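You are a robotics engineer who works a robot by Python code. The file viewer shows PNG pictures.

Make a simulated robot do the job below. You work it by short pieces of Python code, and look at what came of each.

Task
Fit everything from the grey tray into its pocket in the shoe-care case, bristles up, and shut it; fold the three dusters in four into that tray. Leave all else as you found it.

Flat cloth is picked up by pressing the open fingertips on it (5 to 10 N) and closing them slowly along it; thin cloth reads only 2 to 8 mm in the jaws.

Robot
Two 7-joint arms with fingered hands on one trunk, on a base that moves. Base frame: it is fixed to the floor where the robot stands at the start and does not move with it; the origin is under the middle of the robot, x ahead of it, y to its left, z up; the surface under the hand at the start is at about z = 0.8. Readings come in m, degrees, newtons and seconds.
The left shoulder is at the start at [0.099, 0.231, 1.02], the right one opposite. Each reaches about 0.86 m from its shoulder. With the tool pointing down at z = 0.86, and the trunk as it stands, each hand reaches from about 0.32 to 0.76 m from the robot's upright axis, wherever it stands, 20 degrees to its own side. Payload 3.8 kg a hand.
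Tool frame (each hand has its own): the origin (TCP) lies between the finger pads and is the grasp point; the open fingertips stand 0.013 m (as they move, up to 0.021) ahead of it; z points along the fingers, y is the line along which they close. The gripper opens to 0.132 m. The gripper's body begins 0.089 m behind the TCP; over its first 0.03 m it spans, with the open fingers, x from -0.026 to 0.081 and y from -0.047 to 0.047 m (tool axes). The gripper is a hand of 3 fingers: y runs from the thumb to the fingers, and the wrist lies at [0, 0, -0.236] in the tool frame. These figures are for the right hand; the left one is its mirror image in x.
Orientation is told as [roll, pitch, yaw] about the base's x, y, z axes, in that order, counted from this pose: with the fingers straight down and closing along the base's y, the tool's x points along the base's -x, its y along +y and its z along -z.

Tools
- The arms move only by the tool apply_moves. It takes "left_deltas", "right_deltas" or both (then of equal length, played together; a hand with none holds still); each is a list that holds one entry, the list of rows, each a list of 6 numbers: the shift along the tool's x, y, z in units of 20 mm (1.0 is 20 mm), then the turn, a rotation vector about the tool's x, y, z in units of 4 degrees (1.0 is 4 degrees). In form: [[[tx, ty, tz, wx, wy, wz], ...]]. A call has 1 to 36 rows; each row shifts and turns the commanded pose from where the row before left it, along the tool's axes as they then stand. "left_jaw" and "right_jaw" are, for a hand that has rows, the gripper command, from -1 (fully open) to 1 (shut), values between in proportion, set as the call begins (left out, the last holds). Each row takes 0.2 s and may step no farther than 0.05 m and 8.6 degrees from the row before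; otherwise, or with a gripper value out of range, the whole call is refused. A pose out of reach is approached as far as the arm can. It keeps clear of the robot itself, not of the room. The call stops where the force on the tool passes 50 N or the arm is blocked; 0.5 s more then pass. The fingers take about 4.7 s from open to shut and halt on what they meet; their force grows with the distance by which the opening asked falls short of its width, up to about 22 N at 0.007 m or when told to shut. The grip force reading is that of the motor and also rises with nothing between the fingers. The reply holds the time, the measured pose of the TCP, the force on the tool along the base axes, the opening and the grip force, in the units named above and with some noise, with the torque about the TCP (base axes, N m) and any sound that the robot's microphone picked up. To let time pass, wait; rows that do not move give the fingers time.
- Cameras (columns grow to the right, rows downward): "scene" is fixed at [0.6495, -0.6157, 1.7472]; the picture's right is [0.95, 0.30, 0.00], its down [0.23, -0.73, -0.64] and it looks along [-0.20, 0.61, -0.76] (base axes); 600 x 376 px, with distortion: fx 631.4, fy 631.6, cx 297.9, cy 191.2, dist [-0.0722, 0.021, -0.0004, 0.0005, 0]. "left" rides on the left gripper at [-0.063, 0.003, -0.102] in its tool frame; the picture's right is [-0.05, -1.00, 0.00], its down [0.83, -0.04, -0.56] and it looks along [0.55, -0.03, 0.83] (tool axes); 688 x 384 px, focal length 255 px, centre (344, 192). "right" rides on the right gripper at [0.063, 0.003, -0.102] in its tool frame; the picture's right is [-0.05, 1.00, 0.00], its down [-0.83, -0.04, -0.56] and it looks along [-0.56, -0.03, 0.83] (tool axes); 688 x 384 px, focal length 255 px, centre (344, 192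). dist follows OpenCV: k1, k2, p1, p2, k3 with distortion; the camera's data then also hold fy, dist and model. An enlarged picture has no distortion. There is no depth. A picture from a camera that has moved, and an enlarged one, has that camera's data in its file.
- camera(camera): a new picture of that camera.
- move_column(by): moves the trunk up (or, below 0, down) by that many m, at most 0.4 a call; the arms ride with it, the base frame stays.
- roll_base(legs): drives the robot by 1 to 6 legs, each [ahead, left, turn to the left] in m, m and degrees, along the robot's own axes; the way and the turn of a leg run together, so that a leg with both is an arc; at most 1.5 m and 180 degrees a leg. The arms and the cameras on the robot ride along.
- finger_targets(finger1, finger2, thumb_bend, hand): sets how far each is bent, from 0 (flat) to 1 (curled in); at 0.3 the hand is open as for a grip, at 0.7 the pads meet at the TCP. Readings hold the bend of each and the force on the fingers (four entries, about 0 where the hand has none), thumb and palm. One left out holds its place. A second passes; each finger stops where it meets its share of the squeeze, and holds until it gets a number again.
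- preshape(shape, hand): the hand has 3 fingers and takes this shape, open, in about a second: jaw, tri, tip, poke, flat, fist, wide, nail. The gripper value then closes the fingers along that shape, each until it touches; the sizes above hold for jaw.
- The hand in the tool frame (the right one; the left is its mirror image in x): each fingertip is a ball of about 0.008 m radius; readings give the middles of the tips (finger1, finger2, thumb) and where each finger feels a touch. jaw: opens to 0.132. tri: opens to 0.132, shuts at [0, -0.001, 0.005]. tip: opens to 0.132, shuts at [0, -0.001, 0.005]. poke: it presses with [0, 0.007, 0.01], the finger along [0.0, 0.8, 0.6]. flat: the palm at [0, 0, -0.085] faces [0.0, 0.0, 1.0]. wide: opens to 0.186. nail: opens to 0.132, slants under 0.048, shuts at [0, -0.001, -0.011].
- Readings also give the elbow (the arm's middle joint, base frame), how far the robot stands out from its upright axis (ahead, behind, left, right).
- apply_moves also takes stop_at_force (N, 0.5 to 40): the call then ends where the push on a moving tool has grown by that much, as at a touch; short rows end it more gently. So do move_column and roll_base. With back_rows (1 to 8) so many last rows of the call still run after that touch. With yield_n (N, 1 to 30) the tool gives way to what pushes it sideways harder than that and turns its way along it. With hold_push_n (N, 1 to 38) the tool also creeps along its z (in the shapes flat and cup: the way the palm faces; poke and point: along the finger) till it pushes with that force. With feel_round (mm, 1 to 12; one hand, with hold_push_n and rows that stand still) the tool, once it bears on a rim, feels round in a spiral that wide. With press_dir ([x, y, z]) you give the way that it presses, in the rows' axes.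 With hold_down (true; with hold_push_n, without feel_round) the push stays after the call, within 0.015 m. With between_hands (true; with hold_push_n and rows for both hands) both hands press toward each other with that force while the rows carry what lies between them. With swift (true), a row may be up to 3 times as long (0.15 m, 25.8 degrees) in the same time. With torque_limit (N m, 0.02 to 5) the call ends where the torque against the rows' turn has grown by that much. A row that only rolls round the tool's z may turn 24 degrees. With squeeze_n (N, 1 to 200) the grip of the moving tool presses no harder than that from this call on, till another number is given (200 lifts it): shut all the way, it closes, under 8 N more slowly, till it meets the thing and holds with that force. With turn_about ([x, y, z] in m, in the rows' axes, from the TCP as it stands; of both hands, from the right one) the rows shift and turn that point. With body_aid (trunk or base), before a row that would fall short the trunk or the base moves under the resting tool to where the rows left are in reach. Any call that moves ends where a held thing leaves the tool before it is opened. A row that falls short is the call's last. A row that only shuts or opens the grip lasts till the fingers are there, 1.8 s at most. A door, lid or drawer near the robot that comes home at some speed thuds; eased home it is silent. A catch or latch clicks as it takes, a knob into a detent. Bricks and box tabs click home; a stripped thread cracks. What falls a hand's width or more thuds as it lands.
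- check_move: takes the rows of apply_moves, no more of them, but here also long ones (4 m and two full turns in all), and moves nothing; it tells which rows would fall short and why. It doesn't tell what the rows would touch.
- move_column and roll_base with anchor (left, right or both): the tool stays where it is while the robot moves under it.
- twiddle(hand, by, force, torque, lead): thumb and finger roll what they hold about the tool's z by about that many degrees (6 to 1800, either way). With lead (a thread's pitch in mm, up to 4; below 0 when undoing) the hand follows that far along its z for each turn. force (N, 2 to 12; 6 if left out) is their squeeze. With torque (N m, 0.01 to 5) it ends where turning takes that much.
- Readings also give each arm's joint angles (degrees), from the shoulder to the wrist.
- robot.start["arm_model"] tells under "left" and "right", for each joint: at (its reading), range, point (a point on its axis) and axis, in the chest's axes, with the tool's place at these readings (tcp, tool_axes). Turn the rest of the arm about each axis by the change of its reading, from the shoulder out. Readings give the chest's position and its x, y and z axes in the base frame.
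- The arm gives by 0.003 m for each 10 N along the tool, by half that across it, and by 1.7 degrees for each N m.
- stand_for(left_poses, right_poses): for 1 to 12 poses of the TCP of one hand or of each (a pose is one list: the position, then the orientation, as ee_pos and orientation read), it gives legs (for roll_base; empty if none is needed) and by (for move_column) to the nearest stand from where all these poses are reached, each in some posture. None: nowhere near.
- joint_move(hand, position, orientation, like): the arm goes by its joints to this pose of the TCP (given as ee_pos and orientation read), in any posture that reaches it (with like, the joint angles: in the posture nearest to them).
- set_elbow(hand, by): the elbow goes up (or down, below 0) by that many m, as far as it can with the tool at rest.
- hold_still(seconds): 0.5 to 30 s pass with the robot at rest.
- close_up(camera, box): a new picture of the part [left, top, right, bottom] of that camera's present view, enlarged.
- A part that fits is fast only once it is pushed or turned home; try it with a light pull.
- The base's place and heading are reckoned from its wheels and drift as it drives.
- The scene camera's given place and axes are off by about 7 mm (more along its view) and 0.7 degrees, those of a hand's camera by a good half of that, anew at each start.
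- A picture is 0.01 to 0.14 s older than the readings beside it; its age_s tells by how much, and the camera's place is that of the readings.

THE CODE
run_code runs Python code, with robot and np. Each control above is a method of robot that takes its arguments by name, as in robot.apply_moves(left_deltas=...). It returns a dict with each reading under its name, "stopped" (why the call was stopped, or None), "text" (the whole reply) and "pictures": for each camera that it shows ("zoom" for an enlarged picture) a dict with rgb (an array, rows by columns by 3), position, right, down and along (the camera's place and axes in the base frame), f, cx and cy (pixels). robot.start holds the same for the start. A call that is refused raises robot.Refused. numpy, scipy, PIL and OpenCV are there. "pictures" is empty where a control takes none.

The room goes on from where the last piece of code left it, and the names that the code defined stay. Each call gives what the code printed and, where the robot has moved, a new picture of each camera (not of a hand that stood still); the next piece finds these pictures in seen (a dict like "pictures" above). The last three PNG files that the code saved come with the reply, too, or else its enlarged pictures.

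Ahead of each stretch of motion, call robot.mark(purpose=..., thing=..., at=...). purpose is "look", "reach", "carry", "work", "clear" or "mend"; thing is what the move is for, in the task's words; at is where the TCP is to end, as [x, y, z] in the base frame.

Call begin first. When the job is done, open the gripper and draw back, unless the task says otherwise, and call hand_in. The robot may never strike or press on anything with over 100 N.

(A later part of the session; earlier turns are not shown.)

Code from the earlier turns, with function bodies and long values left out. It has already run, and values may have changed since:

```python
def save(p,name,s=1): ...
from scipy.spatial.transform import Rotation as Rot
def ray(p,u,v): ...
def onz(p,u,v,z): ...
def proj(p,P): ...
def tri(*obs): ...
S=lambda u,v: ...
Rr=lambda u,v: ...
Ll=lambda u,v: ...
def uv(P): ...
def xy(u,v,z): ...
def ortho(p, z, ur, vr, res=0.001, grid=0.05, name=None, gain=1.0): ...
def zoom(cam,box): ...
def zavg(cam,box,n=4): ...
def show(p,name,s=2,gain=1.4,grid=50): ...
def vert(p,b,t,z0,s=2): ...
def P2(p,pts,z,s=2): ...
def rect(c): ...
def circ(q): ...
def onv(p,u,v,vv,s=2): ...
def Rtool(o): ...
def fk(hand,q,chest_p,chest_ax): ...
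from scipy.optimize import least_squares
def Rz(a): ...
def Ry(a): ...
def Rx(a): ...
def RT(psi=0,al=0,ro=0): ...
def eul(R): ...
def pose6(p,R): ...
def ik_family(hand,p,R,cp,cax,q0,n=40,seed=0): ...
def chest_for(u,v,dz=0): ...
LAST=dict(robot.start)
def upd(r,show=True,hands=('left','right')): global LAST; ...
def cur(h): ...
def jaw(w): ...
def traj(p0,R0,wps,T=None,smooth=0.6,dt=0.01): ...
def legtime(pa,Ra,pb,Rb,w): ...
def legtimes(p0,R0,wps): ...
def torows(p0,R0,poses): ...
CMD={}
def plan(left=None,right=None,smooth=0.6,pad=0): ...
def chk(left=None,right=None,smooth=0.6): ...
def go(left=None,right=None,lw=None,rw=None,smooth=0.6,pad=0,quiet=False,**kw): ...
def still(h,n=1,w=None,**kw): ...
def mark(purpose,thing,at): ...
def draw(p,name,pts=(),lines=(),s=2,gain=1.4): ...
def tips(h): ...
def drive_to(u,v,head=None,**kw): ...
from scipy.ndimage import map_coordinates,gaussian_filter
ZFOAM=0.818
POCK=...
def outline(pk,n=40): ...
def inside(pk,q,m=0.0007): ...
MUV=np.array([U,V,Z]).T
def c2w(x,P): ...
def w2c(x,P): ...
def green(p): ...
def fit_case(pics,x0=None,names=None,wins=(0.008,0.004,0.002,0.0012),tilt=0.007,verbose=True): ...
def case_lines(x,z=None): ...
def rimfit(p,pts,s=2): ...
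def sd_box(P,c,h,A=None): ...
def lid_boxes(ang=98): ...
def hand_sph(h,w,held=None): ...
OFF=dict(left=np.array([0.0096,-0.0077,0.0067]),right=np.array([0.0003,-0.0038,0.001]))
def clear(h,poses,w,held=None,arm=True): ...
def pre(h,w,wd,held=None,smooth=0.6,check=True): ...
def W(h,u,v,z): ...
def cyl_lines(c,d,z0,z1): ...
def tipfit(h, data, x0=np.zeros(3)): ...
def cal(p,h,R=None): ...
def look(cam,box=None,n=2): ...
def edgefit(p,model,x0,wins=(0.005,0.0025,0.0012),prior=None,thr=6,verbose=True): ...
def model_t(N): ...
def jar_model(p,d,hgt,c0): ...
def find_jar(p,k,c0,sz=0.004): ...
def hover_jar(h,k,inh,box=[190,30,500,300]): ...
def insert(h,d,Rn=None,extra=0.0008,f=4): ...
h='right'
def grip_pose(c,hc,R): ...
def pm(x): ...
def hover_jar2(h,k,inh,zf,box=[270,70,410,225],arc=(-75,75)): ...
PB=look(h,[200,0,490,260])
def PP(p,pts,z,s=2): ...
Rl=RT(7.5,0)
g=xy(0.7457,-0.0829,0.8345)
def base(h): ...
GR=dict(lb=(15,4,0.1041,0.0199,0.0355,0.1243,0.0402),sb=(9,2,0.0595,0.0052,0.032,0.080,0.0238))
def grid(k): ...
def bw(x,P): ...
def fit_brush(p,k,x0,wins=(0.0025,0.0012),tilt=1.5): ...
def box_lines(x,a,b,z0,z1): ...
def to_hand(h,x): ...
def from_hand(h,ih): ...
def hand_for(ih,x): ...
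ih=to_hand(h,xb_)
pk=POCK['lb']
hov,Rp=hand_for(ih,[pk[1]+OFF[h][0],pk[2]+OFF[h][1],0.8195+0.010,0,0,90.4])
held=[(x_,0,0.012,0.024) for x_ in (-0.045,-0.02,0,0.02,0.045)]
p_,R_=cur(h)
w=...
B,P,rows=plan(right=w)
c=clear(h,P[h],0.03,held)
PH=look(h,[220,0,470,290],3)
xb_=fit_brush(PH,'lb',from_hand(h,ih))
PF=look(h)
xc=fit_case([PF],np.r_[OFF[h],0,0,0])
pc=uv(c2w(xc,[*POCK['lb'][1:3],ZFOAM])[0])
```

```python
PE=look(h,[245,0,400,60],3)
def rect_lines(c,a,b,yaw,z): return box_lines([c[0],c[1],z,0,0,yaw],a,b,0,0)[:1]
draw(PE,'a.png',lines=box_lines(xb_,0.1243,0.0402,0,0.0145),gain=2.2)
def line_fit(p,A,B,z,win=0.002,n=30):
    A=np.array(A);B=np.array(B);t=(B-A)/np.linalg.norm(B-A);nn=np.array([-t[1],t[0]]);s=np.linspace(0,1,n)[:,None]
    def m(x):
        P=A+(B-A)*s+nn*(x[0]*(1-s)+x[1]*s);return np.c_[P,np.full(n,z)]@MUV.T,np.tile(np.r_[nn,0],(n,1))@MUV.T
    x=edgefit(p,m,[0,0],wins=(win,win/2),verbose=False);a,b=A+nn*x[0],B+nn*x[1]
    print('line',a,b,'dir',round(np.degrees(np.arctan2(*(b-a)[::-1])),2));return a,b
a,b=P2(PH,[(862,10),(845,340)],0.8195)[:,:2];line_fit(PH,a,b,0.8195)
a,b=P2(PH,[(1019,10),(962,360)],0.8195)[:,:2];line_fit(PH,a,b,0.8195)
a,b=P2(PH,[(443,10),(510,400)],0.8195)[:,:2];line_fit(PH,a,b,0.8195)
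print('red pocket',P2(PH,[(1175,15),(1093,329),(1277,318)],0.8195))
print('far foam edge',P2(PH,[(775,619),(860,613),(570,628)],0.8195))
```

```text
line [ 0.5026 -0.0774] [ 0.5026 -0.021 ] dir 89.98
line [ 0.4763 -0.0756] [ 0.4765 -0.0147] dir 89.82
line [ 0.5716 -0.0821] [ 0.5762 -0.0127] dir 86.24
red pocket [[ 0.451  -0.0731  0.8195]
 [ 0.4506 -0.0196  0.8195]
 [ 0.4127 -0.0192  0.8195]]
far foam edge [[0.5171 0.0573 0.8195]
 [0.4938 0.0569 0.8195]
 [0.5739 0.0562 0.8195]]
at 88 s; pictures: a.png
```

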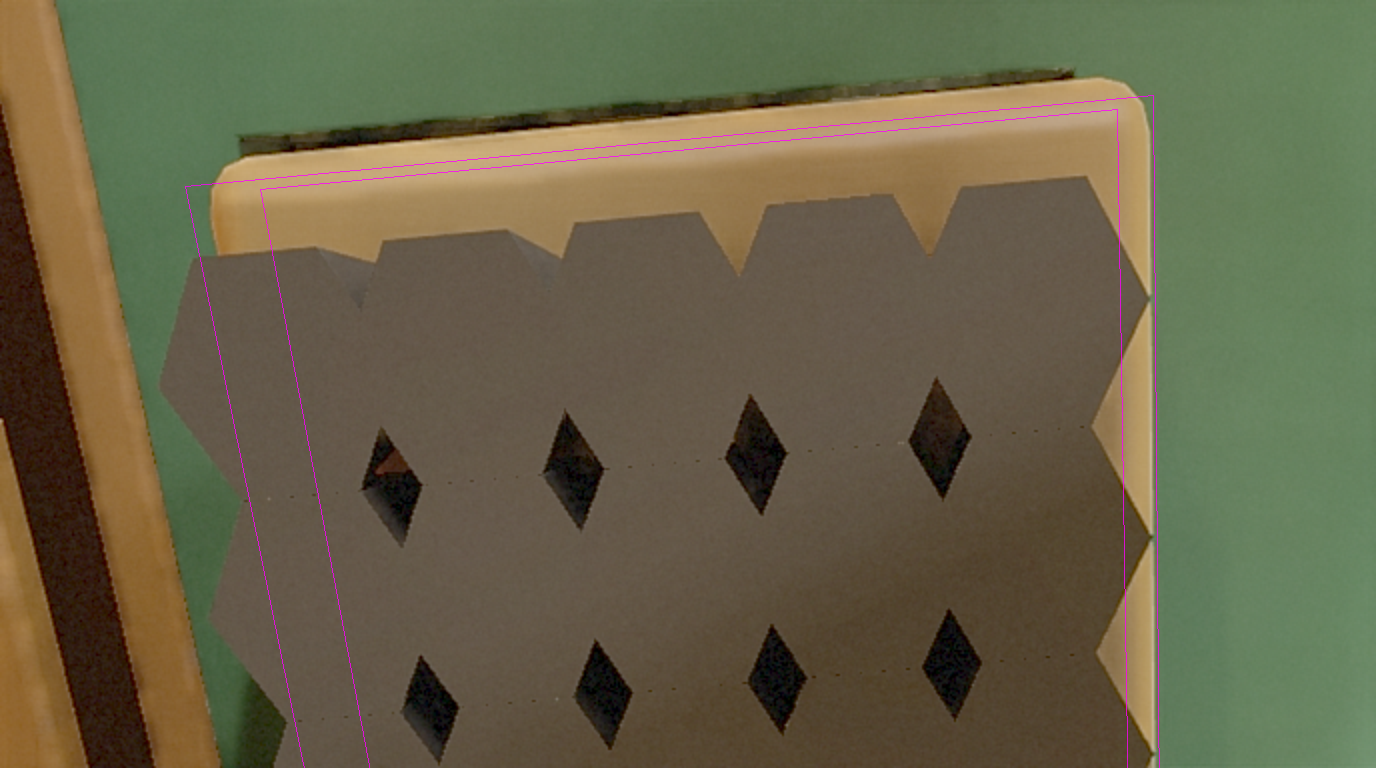

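```python
pe=P2(PE,[(237,135),(1075,69)],0.8195);be=P2(PE,[(250,155),(1090,78)],xb_[2]+0.0125);bs=P2(PE,[(211,205),(1151,140)],xb_[2]+0.013)
print('pocket end',pe,np.linalg.norm(pe[0]-pe[1]),pe.mean(0));print('brush end',be,'sides',bs,bs.mean(0),np.linalg.norm(bs[0]-bs[1]))
```

```text
pocket end [[ 0.5647 -0.0775  0.8195]
 [ 0.5227 -0.0773  0.8195]] 0.04199852747118259 [ 0.5437 -0.0774  0.8195]
brush end [[ 0.5593 -0.0759  0.8422]
 [ 0.524  -0.0761  0.8422]] sides [[ 0.5613 -0.0743  0.8427]
 [ 0.5216 -0.0738  0.8427]] [ 0.5414 -0.0741  0.8427] 0.039712497933291596
at 88 s; pictures: none, as the robot has not moved
```

```python
p_,R_=cur(h);mark('carry','large brush',p_+xy(0.0026,0,-0.022))
r=insert(h,[0.0026,0.0,-0.0102],Rn=Rz(-0.5)@R_,extra=0.0005)
show(look(h,[220,0,470,290]),'a.png',s=1.3,gain=1.9);show(look('left',[320,190,410,290]),'c.png',s=1.3);
```

```text
t=90.1 stopped=None
  right uv [ 0.5438 -0.0123  0.8367] ro/al/psi [ 0.5  0.3 88.5] F [0.8, 0.0, 1.5] w 0.0302 gf 14.1 ff [6.7, 6.5, 0.1, 0.0, 14.0, 0.0] elb [ 0.514 -0.305  1.118] q [139  40 -89 103 108 -80 -89]
  TEXT: right joints allow a turn about the tool's z of: [280.0, -80.0] | stops so far: 1
depth below foam mm 13.1
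at 90 s; pictures: scene, right, a.png, c.png
```

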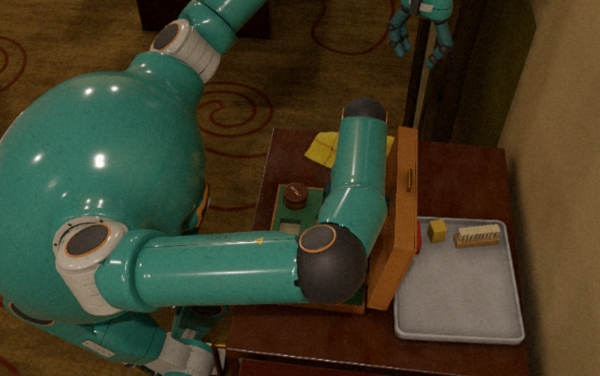

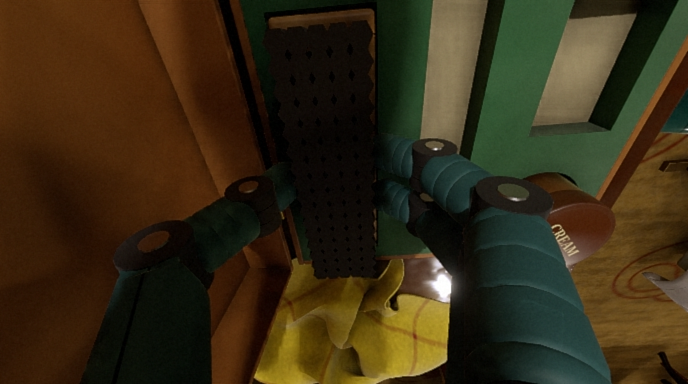

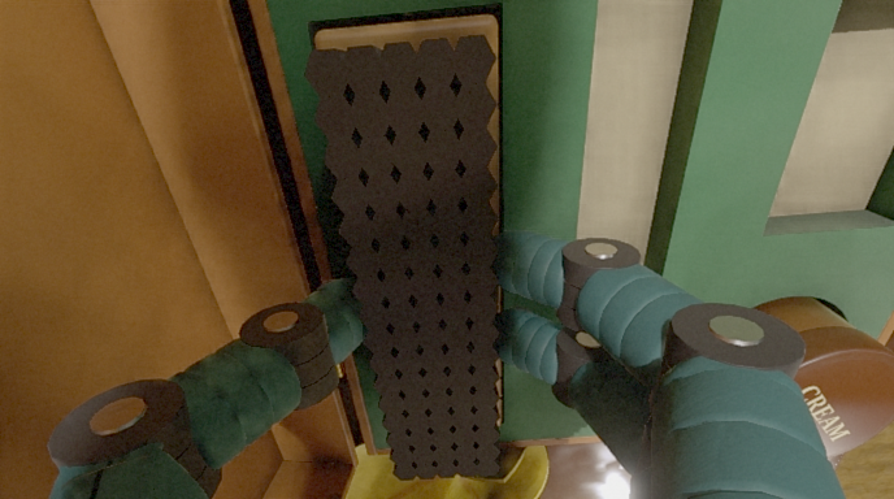

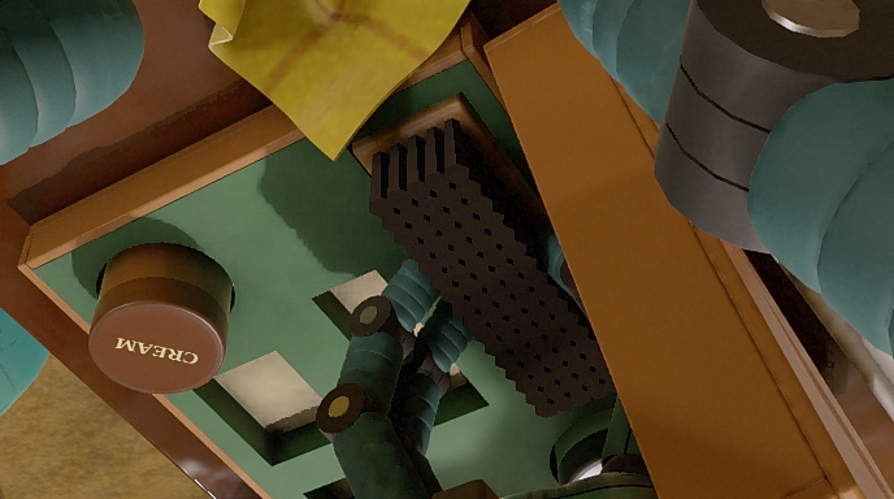

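```python
p_,R_=cur(h)
mark('clear','large brush',p_+[0,0,0.05])
r=still(h,1,w=0.043)
Rs=RT(14.3,-11);cs=np.array([0.7669,-0.0095,0.803])+[0.004,-0.008,0]
g=grip_pose(cs,0.0245,Rs)
w=[(p_+xy(-0.004,0,0.025),None,0.07),(W(h,0.50,-0.025,0.92),RT(86,0)),(W(h,0.51,-0.04,1.05),RT(62,-6)),(W(h,0.66,-0.04,1.06),RT(30,-16)),(W(h,0.755,-0.025,1.0),RT(16,-16)),(g+xy(-0.004,0,0.07),Rs,0.14)]
B,P,rows=plan(right=w);c=clear(h,P[h],0.043);print(c);cm=chk(right=w)
assert c['lid'][0]>0.008 and 'every row' in cm['text']
mark('reach','small brush',g)
r=go(right=w,rw=0.036)
PB=look(h,[240,20,450,220],3);xs_=fit_brush(PB,'sb',[*cs,0,0,14.3],wins=(0.0022,0.0012))
draw(PB,'a.png',pts=bw(xs_,grid('sb'))[[0,1,16,17]],lines=box_lines(xs_,0.08,0.0238,0,0.0145),gain=1.3);
```

```text
t=91.1 stopped=None
  right uv [ 0.5435 -0.0124  0.8355] ro/al/psi [ 0.6  0.3 88.5] F [0.3, -0.2, 0.0] w 0.0418 gf 0.1 ff [0.0, 0.0, 0.1, 0.0, 0.0, 0.0] elb [ 0.514 -0.305  1.118] q [138  40 -89 103 108 -80 -89]
  TEXT: right joints allow a turn about the tool's z of: [280.0, -80.0] | stops so far: 1
{'lid': (-0.002, 0, (0.0, -0.03, 0.0)), 'wall': (0.054, 21, (-0.03, 0.0, -0.09)), 'glass': (0.3, 21, (0.0, -0.05, -0.04)), 'forearm': (0.043, 0, [0.51, -0.31, 1.12]), 'reach': 0.583}
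22 rows: every row is in reach
right fingertips at the last pose, as now bent (base frame): [[0.735, 0.142, 0.895], [0.757, 0.152, 0.899], [0.77, 0.093, 0.898]]
Traceback (most recent call last):
  File "code52", line 9, in <module>
    assert c['lid'][0]>0.008 and 'every row' in cm['text']
           ^^^^^^^^^^^^^^^^^^^^^^^^^^^^^^^^^^^^^^^^^^^^^^^
AssertionError
at 91 s; pictures: scene, right
```

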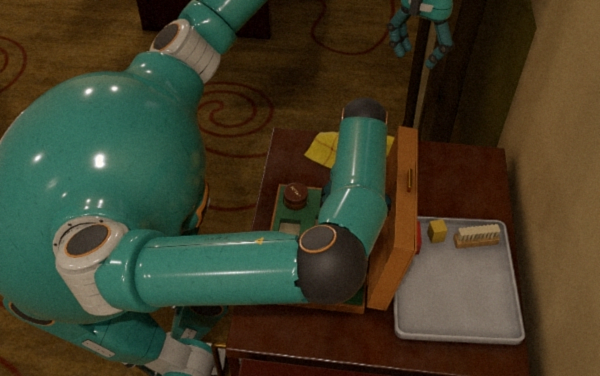

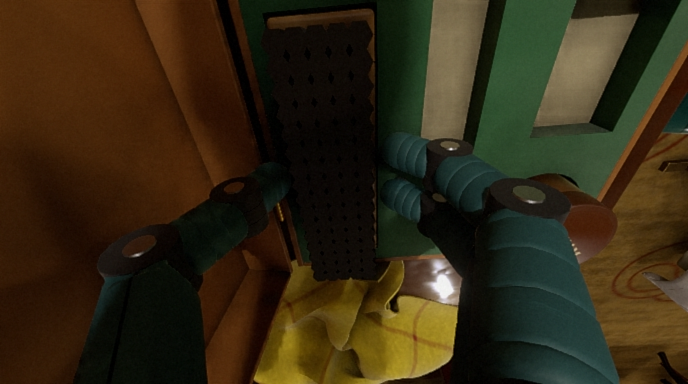

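```python
w[0]=(p_+xy(-0.001,0,0.03),None,0.07)
B,P,rows=plan(right=w);c=clear(h,P[h][2:],0.043);print(c);assert c['lid'][0]>0.005
mark('reach','small brush',g)
r=go(right=w)
PB=look(h,[240,20,450,220],3);xs_=fit_brush(PB,'sb',[*cs,0,0,14.3],wins=(0.0022,0.0012))
draw(PB,'a.png',pts=bw(xs_,grid('sb'))[[0,1,16,17]],lines=box_lines(xs_,0.08,0.0238,0,0.0145),gain=1.3);
```

```text
{'lid': (0.013, 0, (0.0, -0.02, -0.12)), 'wall': (0.054, 19, (-0.03, 0.0, -0.09)), 'glass': (0.3, 19, (0.0, -0.05, -0.04)), 'forearm': (0.06, 0, [0.51, -0.31, 1.12]), 'reach': 0.583}
t=95.9 stopped=None
  right uv [ 0.7663 -0.0187  0.902 ] ro/al/psi [  0.2 -11.   14.2] F [0.4, -0.3, 0.1] w 0.0424 gf 0.0 ff [0.1, 0.0, 0.1, 0.0, 0.0, 0.1] elb [ 0.515 -0.244  1.114] q [140  29 -92  52 106 -83 -53]
  TEXT: right joints allow a turn about the tool's z of: [230.0, -120.0] | stops so far: 1
brush [ 0.7727 -0.0178  0.802  -0.1291 -0.2529 14.2897] 18 med px 0.13
at 96 s; pictures: scene, right, a.png
```

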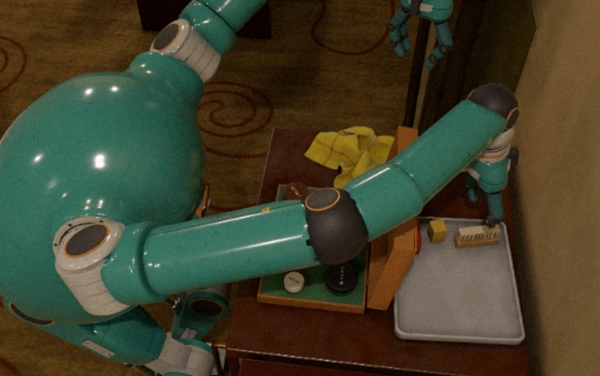

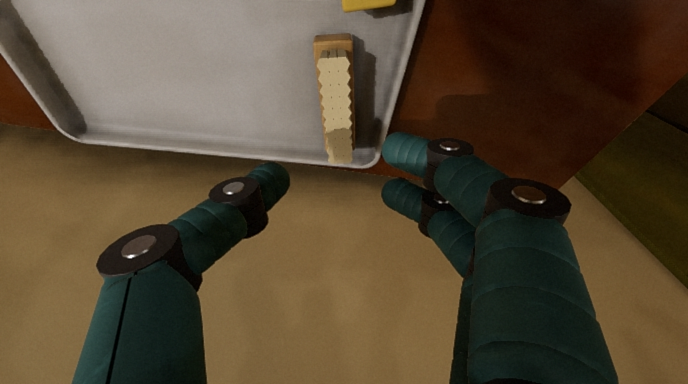

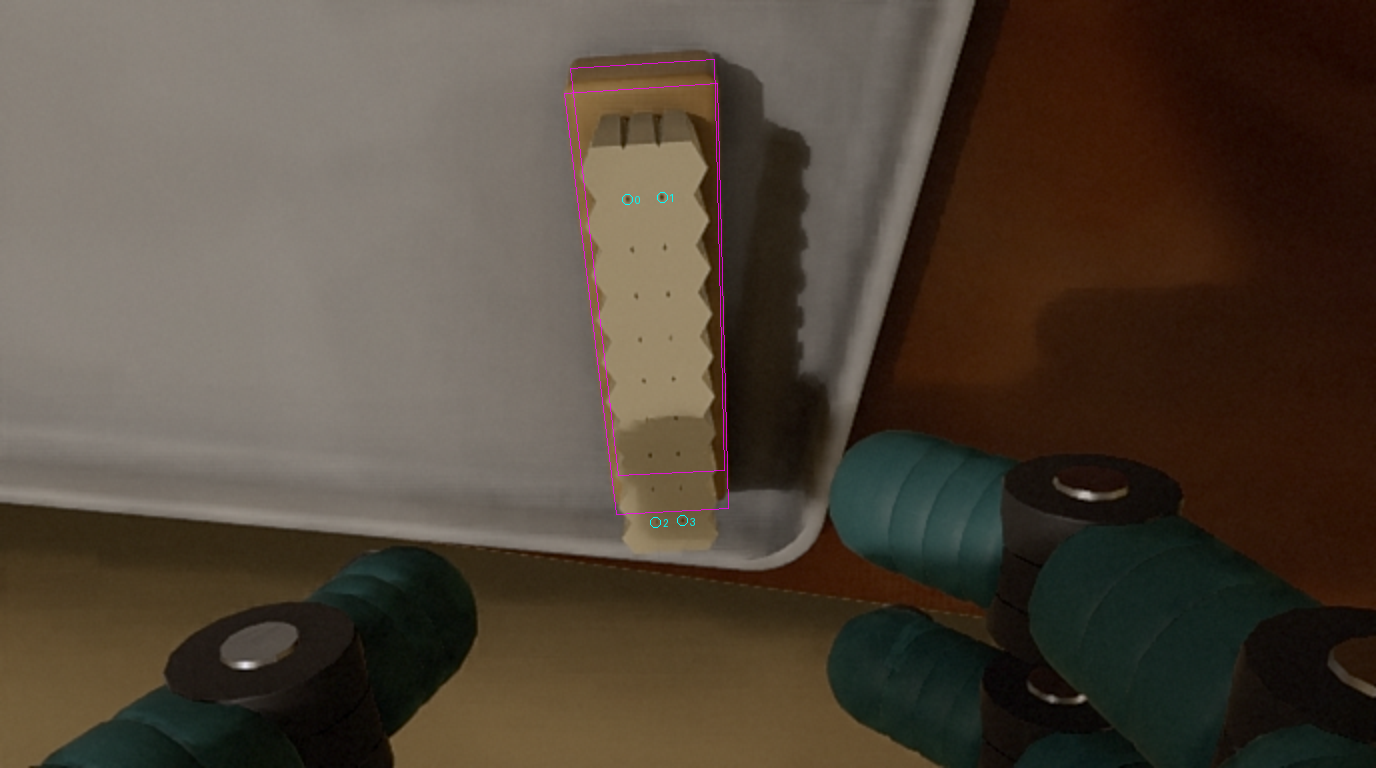

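```python
g=grip_pose([xs_[0]-0.0005,xs_[1],0.802],0.0248,Rs)
w=[(g+[0,0,0.025],Rs,0.09),(g,Rs,0.04)]
B,P,rows=plan(right=w);print(clear(h,P[h],0.034))
mark('reach','small brush',g)
r=go(right=w,rw=0.032,smooth=0.4)
r=still(h,1,w=0.0,squeeze_n=12);print(LAST['right_fingertips'])
PH=look(h,[240,30,450,260],3);xs2=fit_brush(PH,'sb',xs_,wins=(0.0024,0.0012))
draw(PH,'a.png',pts=bw(xs2,grid('sb'))[[0,1,16,17]],lines=box_lines(xs2,0.08,0.0238,0,0.0145),gain=1.3);
```

```text
{'lid': (0.029, 0, (0.07, 0.0, -0.11)), 'wall': (0.049, 4, (-0.03, 0.0, -0.09)), 'glass': (0.299, 2, (0.0, -0.05, -0.04)), 'forearm': (0.029, 8, [0.52, -0.24, 1.11]), 'reach': 0.582}
t=97.8 stopped=None
  right uv [ 0.7708 -0.018   0.832 ] ro/al/psi [  0.2 -10.9  14.3] F [0.1, 0.0, -0.2] w 0.0322 gf 0.1 ff [0.1, 0.1, 0.1, 0.0, 0.1, 0.0] elb [ 0.524 -0.249  1.083] q [135  29 -95  55 104 -76 -51]
  TEXT: right joints allow a turn about the tool's z of: [230.0, -120.0] | stops so far: 1
t=99.3 stopped=None
  right uv [ 0.771  -0.0182  0.8321] ro/al/psi [  0.2 -10.9  14.3] F [0.1, 0.1, 0.0] w 0.0144 gf 12.0 ff [6.3, 5.2, 0.0, 0.0, 11.3, 0.1] elb [ 0.524 -0.249  1.083] q [135  29 -95  55 104 -76 -51]
  TEXT: right joints allow a turn about the tool's z of: [230.0, -120.0] | stops so far: 1
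[[0.0119, 0.0159, 0.0047], [-0.0123, 0.0158, 0.0051], [-0.0002, -0.0146, 0.0036]]
brush [ 0.7731 -0.0183  0.8032 -0.484  -0.9192 16.5209] 16 med px 0.15
at 99 s; pictures: scene, right, a.png
```

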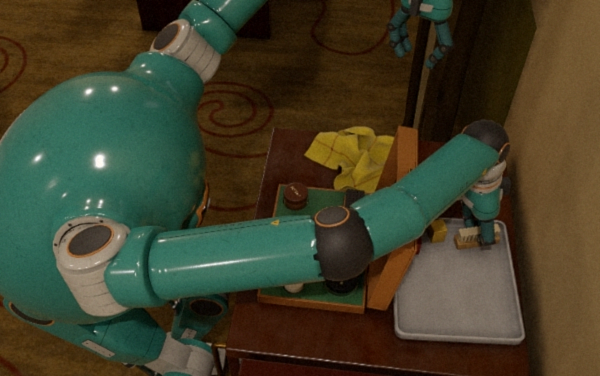

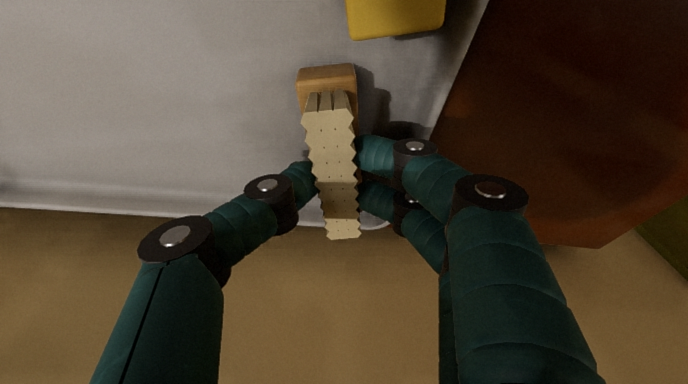

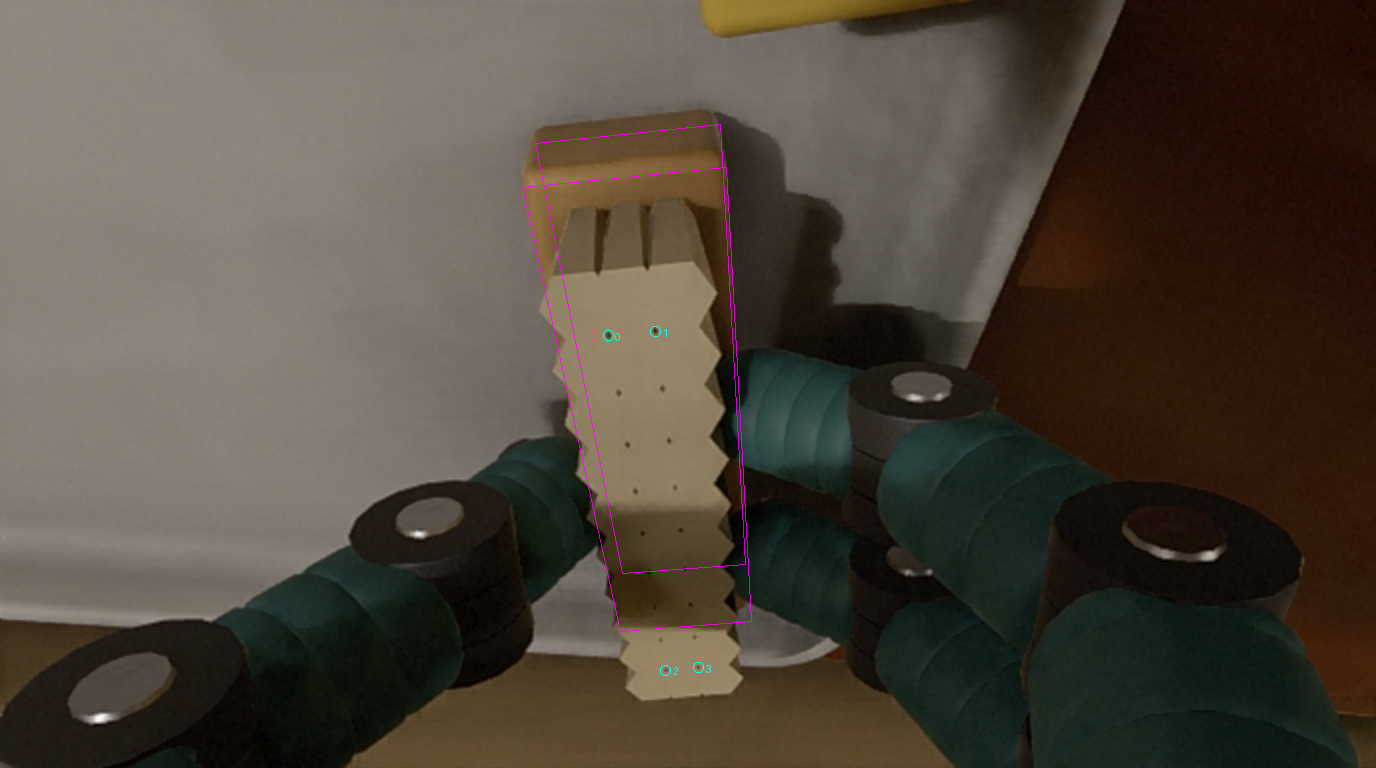

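```python
ih=to_hand(h,np.r_[xs2[:3],0,0,xs2[5]]);pk=POCK['sb']
hov,Rp=hand_for(ih,[pk[1]+0.0068,pk[2]-0.0025,0.8195+0.010,0,0,90.0])
held=[(x_,0,0.014,0.017) for x_ in (-0.028,0,0.028)];p_,R_=cur(h)
w=[(p_+xy(0.0,0,0.06),None,0.1),(W(h,0.755,-0.025,0.99),RT(20,-13)),(W(h,0.69,-0.035,1.066),RT(40,-13)),(W(h,0.52,-0.05,1.07),RT(78,-11)),(W(h,0.482,-0.045,0.98),Rp),(hov+xy(-0.002,0,0.03),Rp),(hov,Rp,0.06)]
B,P,rows=plan(right=w);c=clear(h,P[h],0.016,held);print(c);cm=chk(right=w)
assert c['lid'][0]>0.012 and 'every row' in cm['text']
mark('carry','small brush',hov-[0,0,0.022])
r=go(right=w)
PH=look(h,[240,30,450,260],3);xs3=fit_brush(PH,'sb',from_hand(h,ih))
draw(PH,'a.png',lines=box_lines(xs3,0.08,0.0238,0,0.0145),gain=1.6)
PL=look('left',[320,215,400,300],3);show(PL,'c.png',s=1.5);
```

```text
{'lid': (0.02, 11, (0.03, 0.0, 0.01)), 'wall': (0.032, 0, (-0.03, 0.0, 0.01)), 'glass': (0.303, 0, (0.0, -0.04, -0.04)), 'forearm': (0.024, 0, [0.52, -0.25, 1.08]), 'reach': 0.586}
25 rows: every row is in reach
right fingertips at the last pose, as now bent (base frame): [[0.475, 0.032, 0.851], [0.471, 0.055, 0.856], [0.503, 0.048, 0.854]]
t=104.5 stopped=None
  right uv [ 0.4877 -0.044   0.8581] ro/al/psi [  0.4 -10.6  87.5] F [-0.1, 0.1, -0.5] w 0.0144 gf 11.9 ff [6.3, 5.0, 0.1, 0.0, 11.3, 0.0] elb [ 0.498 -0.385  1.115] q [135  54 -81 124 106 -73 -80]
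  TEXT: right joints allow a turn about the tool's z of: [270.0, -90.0] | stops so far: 1
brush [ 0.4873 -0.0428  0.8295 -0.5353 -0.5746 89.8898] 18 med px 0.11
at 105 s; pictures: scene, right, a.png, c.png
```

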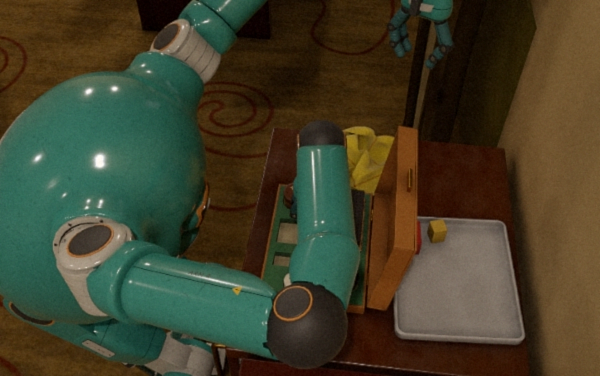

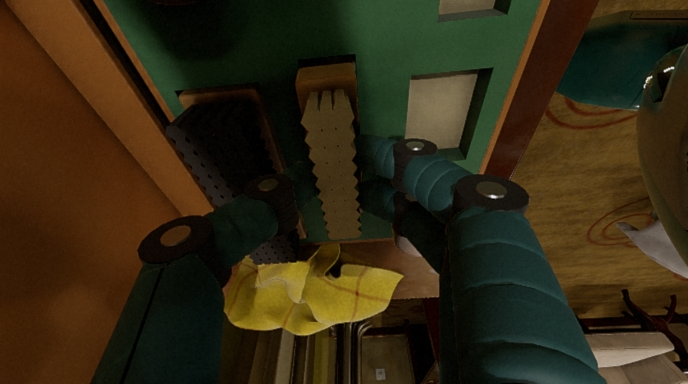

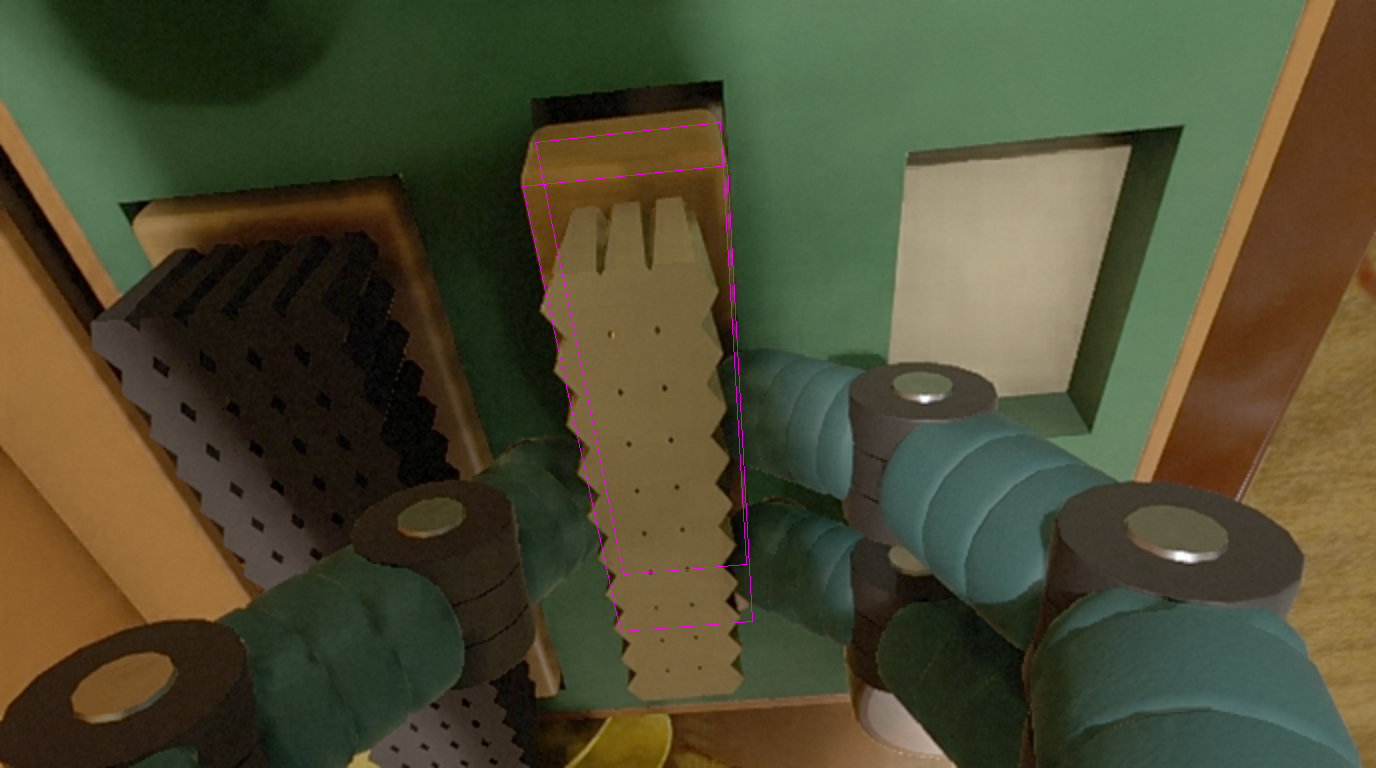

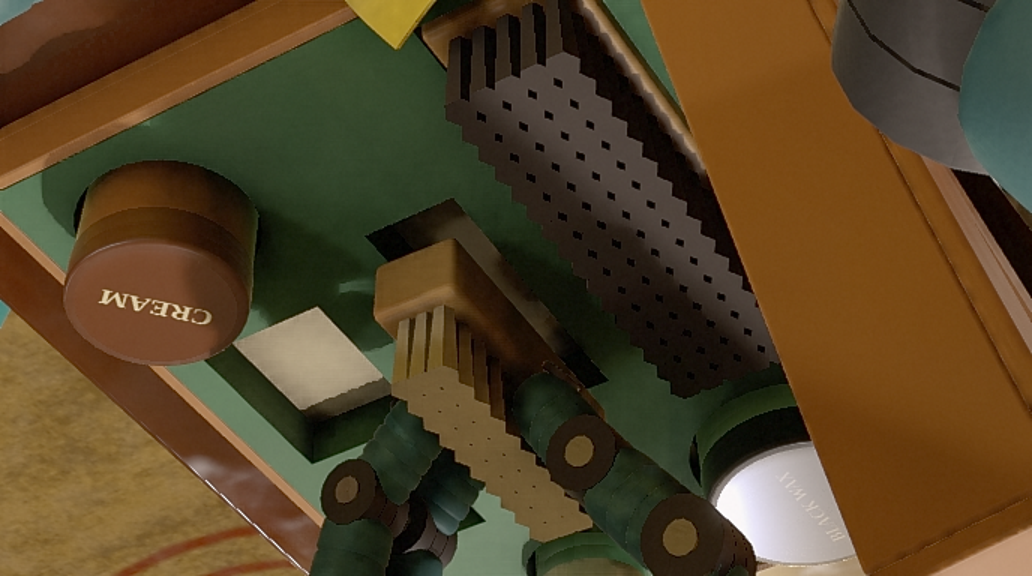

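```python
pe=P2(PH,[(531,99),(723,80)],0.8195);be=P2(PH,[(545,126),(705,110)],0.8298);bs=P2(PH,[(523,178),(725,158)],0.8425)
print('pocket',pe,pe.mean(0),np.linalg.norm(pe[0]-pe[1]));print('brush end',be.mean(0),'sides',bs.mean(0),np.linalg.norm(bs[0]-bs[1]))
a,b=P2(PH,[(403,174),(566,688)],0.8195);print('lb edge',a,b,np.degrees(np.arctan2(b[1]-a[1],b[0]-a[0])))
a,b=P2(PH,[(1184,126),(1090,433)],0.8195);print('red edge',a,b,np.degrees(np.arctan2(b[1]-a[1],b[0]-a[0])))
pl=P2(PL,[(365,237),(455,197),(608,379)],0.8215,1.5);bl=P2(PL,[(374,272),(453,236)],0.8315,1.5);print('left: pocket',pl,'brush',bl,(pl[:2]-bl).mean(0))
```

```text
pocket [[ 0.5003 -0.0851  0.8195]
 [ 0.4744 -0.0849  0.8195]] [ 0.4874 -0.085   0.8195] 0.025851332179562488
brush end [ 0.4873 -0.0847  0.8298] sides [ 0.4872 -0.0834  0.8425] 0.023552134297587592
lb edge [ 0.5205 -0.0771  0.8195] [0.5207 0.0465 0.8195] 89.900370146486
red edge [ 0.411  -0.0729  0.8195] [ 0.4113 -0.0196  0.8195] 89.71080521112714
left: pocket [[ 0.479  -0.0049  0.8215]
 [ 0.5065 -0.0049  0.8215]
 [ 0.5059 -0.0881  0.8215]] brush [[ 0.48   -0.0081  0.8315]
 [ 0.504  -0.0076  0.8315]] [ 0.0007  0.0029 -0.01  ]
at 105 s; pictures: none, as the robot has not moved
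```

```python
p_,R_=cur(h);mark('carry','small brush',p_+xy(0.0003,0.0013,-0.022))
r=insert(h,[0.0003,0.0013,-0.010],extra=-0.0005)
show(look(h,[220,0,470,290]),'a.png',s=1.3,gain=1.7);show(look('left',[320,215,400,300]),'c.png',s=1.3);
```

```text
t=106.5 stopped=None
  right uv [ 0.4886 -0.0422  0.8354] ro/al/psi [  0.  -10.7  87.7] F [-0.9, -0.3, -0.1] w 0.014 gf 12.1 ff [6.4, 5.8, 0.0, 0.0, 11.2, 0.0] elb [ 0.501 -0.382  1.107] q [134  53 -84 124 102 -70 -79]
  TEXT: right joints allow a turn about the tool's z of: [270.0, -90.0] | stops so far: 1
depth below foam mm 12.7
at 106 s; pictures: scene, right, a.png, c.png
```

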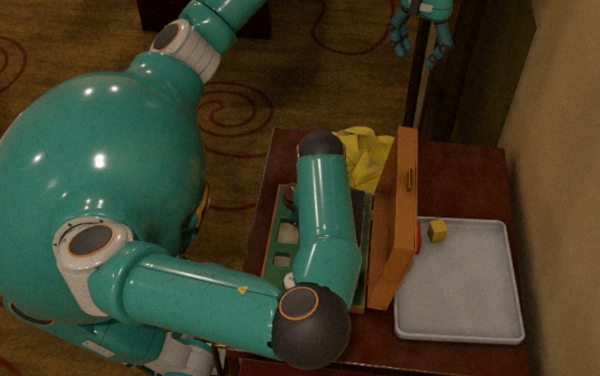

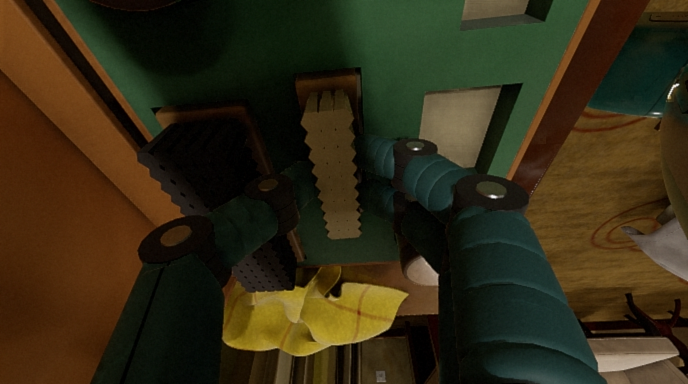

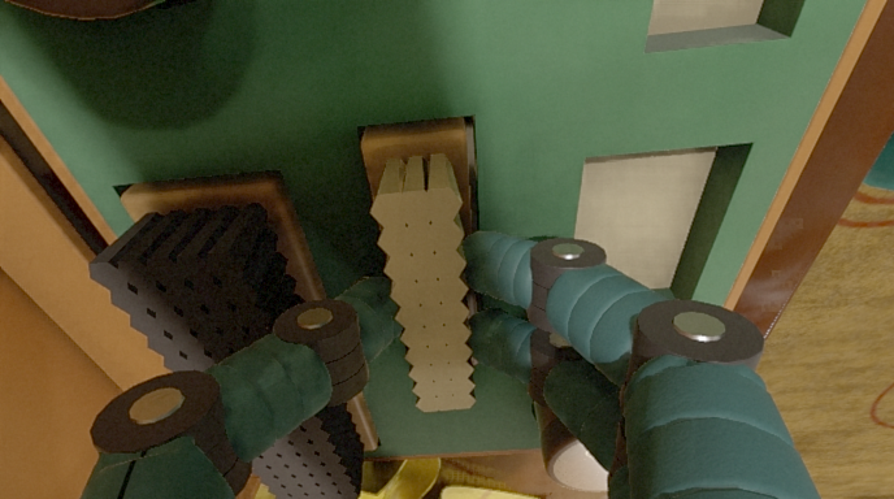

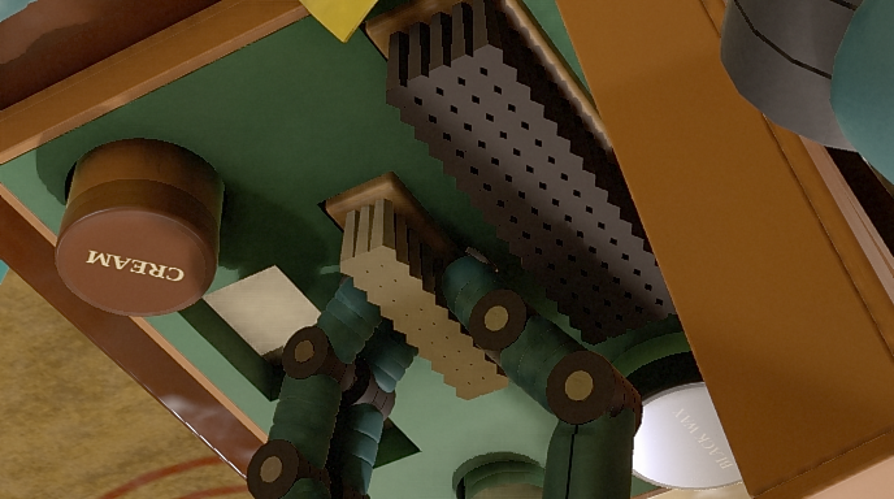

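```python
p_,R_=cur('right')
mark('clear','small brush',p_+[0,0,0.05])
r=still('right',1,w=0.026)
OFF['left']=np.array([0.0108,-0.007,0.0035])
cr=np.array([0.643,-0.0307,0.803])+OFF['left']-[0,0,0.002];Rr2=RT(3.8,20);g=grip_pose(cr,0.0255,Rr2)
wr=[(p_+[0,0,0.045],None,0.08),(xy(0.47,-0.20,0.94),RT(70,-5)),(xy(0.46,-0.42,0.97),RT(45,0))]
wl=[(xy(0.655,0.18,1.035),RT(42,4)),(xy(0.71,0.04,1.0),RT(14,12)),(g+xy(0.026,0,0.075),Rr2,0.14)]
B,P,rows=plan(left=wl,right=wr);print(clear('left',P['left'],0.066),clear('right',P['right'],0.03));cm=chk(left=wl,right=wr)
```

```text
t=107.6 stopped=None
  right uv [ 0.4888 -0.0423  0.8355] ro/al/psi [ -0.1 -10.7  87.7] F [-0.5, 0.0, -0.3] w 0.0243 gf 0.0 ff [0.1, 0.0, 0.1, 0.0, 0.4, 0.0] elb [ 0.501 -0.382  1.107] q [134  53 -84 125 102 -70 -79]
  TEXT: right joints allow a turn about the tool's z of: [270.0, -90.0] | stops so far: 1
{'lid': (0.025, 16, (0.03, 0.0, -0.09)), 'wall': (0.044, 9, (-0.07, 0.0, -0.11)), 'glass': (0.281, 16, (0.0, -0.06, -0.04)), 'forearm': (0.079, 16, [0.51, 0.13, 1.13]), 'reach': 0.603} {'lid': (0.051, 0, (0.0, -0.03, -0.02)), 'wall': (0.302, 0, (0.0, -0.05, -0.04)), 'glass': (0.195, 12, (0.0, -0.05, -0.04)), 'forearm': (0.086, 0, [0.5, -0.38, 1.11]), 'reach': 0.348}
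17 rows: every row is in reach
left fingertips at the last pose, as now bent (base frame): [[0.68, 0.115, 0.901], [0.658, 0.11, 0.909], [0.683, 0.057, 0.906]]
right fingertips at the last pose, as now bent (base frame): [[0.505, -0.328, 0.966], [0.518, -0.308, 0.966], [0.546, -0.342, 0.967]]
at 108 s; pictures: scene, right
```

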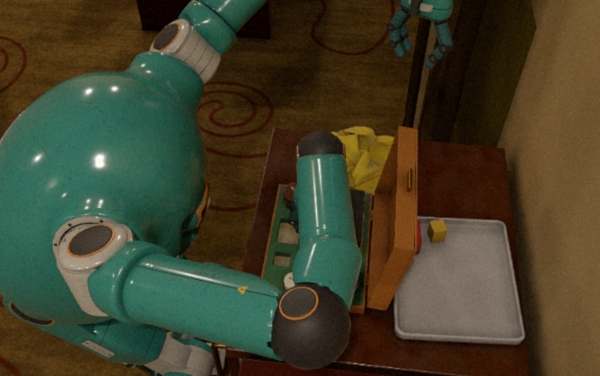

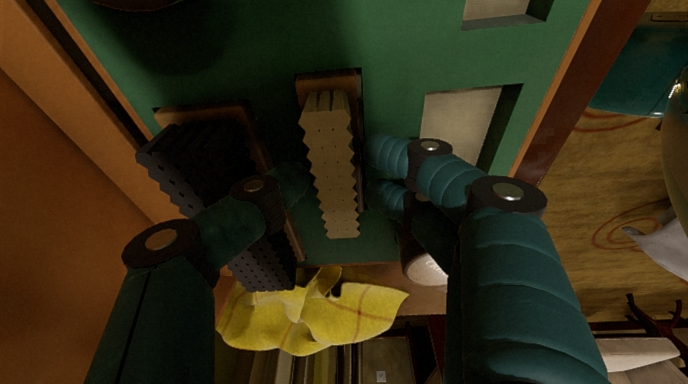

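```python
mark('reach','red shine block',g)
r=go(left=wl,right=wr,lw=0.067)
h='left';PB=look(h,[230,0,460,230],3)
xr0=np.r_[cr,0,0,3.8]
draw(PB,'a.png',lines=box_lines(xr0,0.0356,0.0515,0,0.0335),gain=1.6)
ZS=look('scene',[255,170,405,320],3);show(ZS,'b.png');
```

```text
t=111.4 stopped=None
  left uv [ 0.6819 -0.0382  0.91  ] ro/al/psi [ 0.2 20.1  3.8] F [0.3, -0.5, -0.3] w 0.0663 gf 0.1 ff [0.0, 0.0, 0.0, 0.1, 0.0, 0.1] elb [0.525 0.144 1.094] q [137  28 -87  40 -58 110 -41]
  right uv [ 0.4607 -0.4202  0.9708] ro/al/psi [ 0.   0.1 45. ] F [0.0, -0.2, -0.3] w 0.0257 gf 0.0 ff [0.1, 0.0, 0.0, 0.0, 0.1, 0.1] elb [ 0.239 -0.589  1.099] q [ 139  115  -75  123  119 -109  -92]
  TEXT: left joints allow a turn about the tool's z of: [130.0, -220.0] | right joints allow a turn about the tool's z of: [260.0, -80.0] | stops so far: 1
at 111 s; pictures: scene, right, left, a.png, b.png
```

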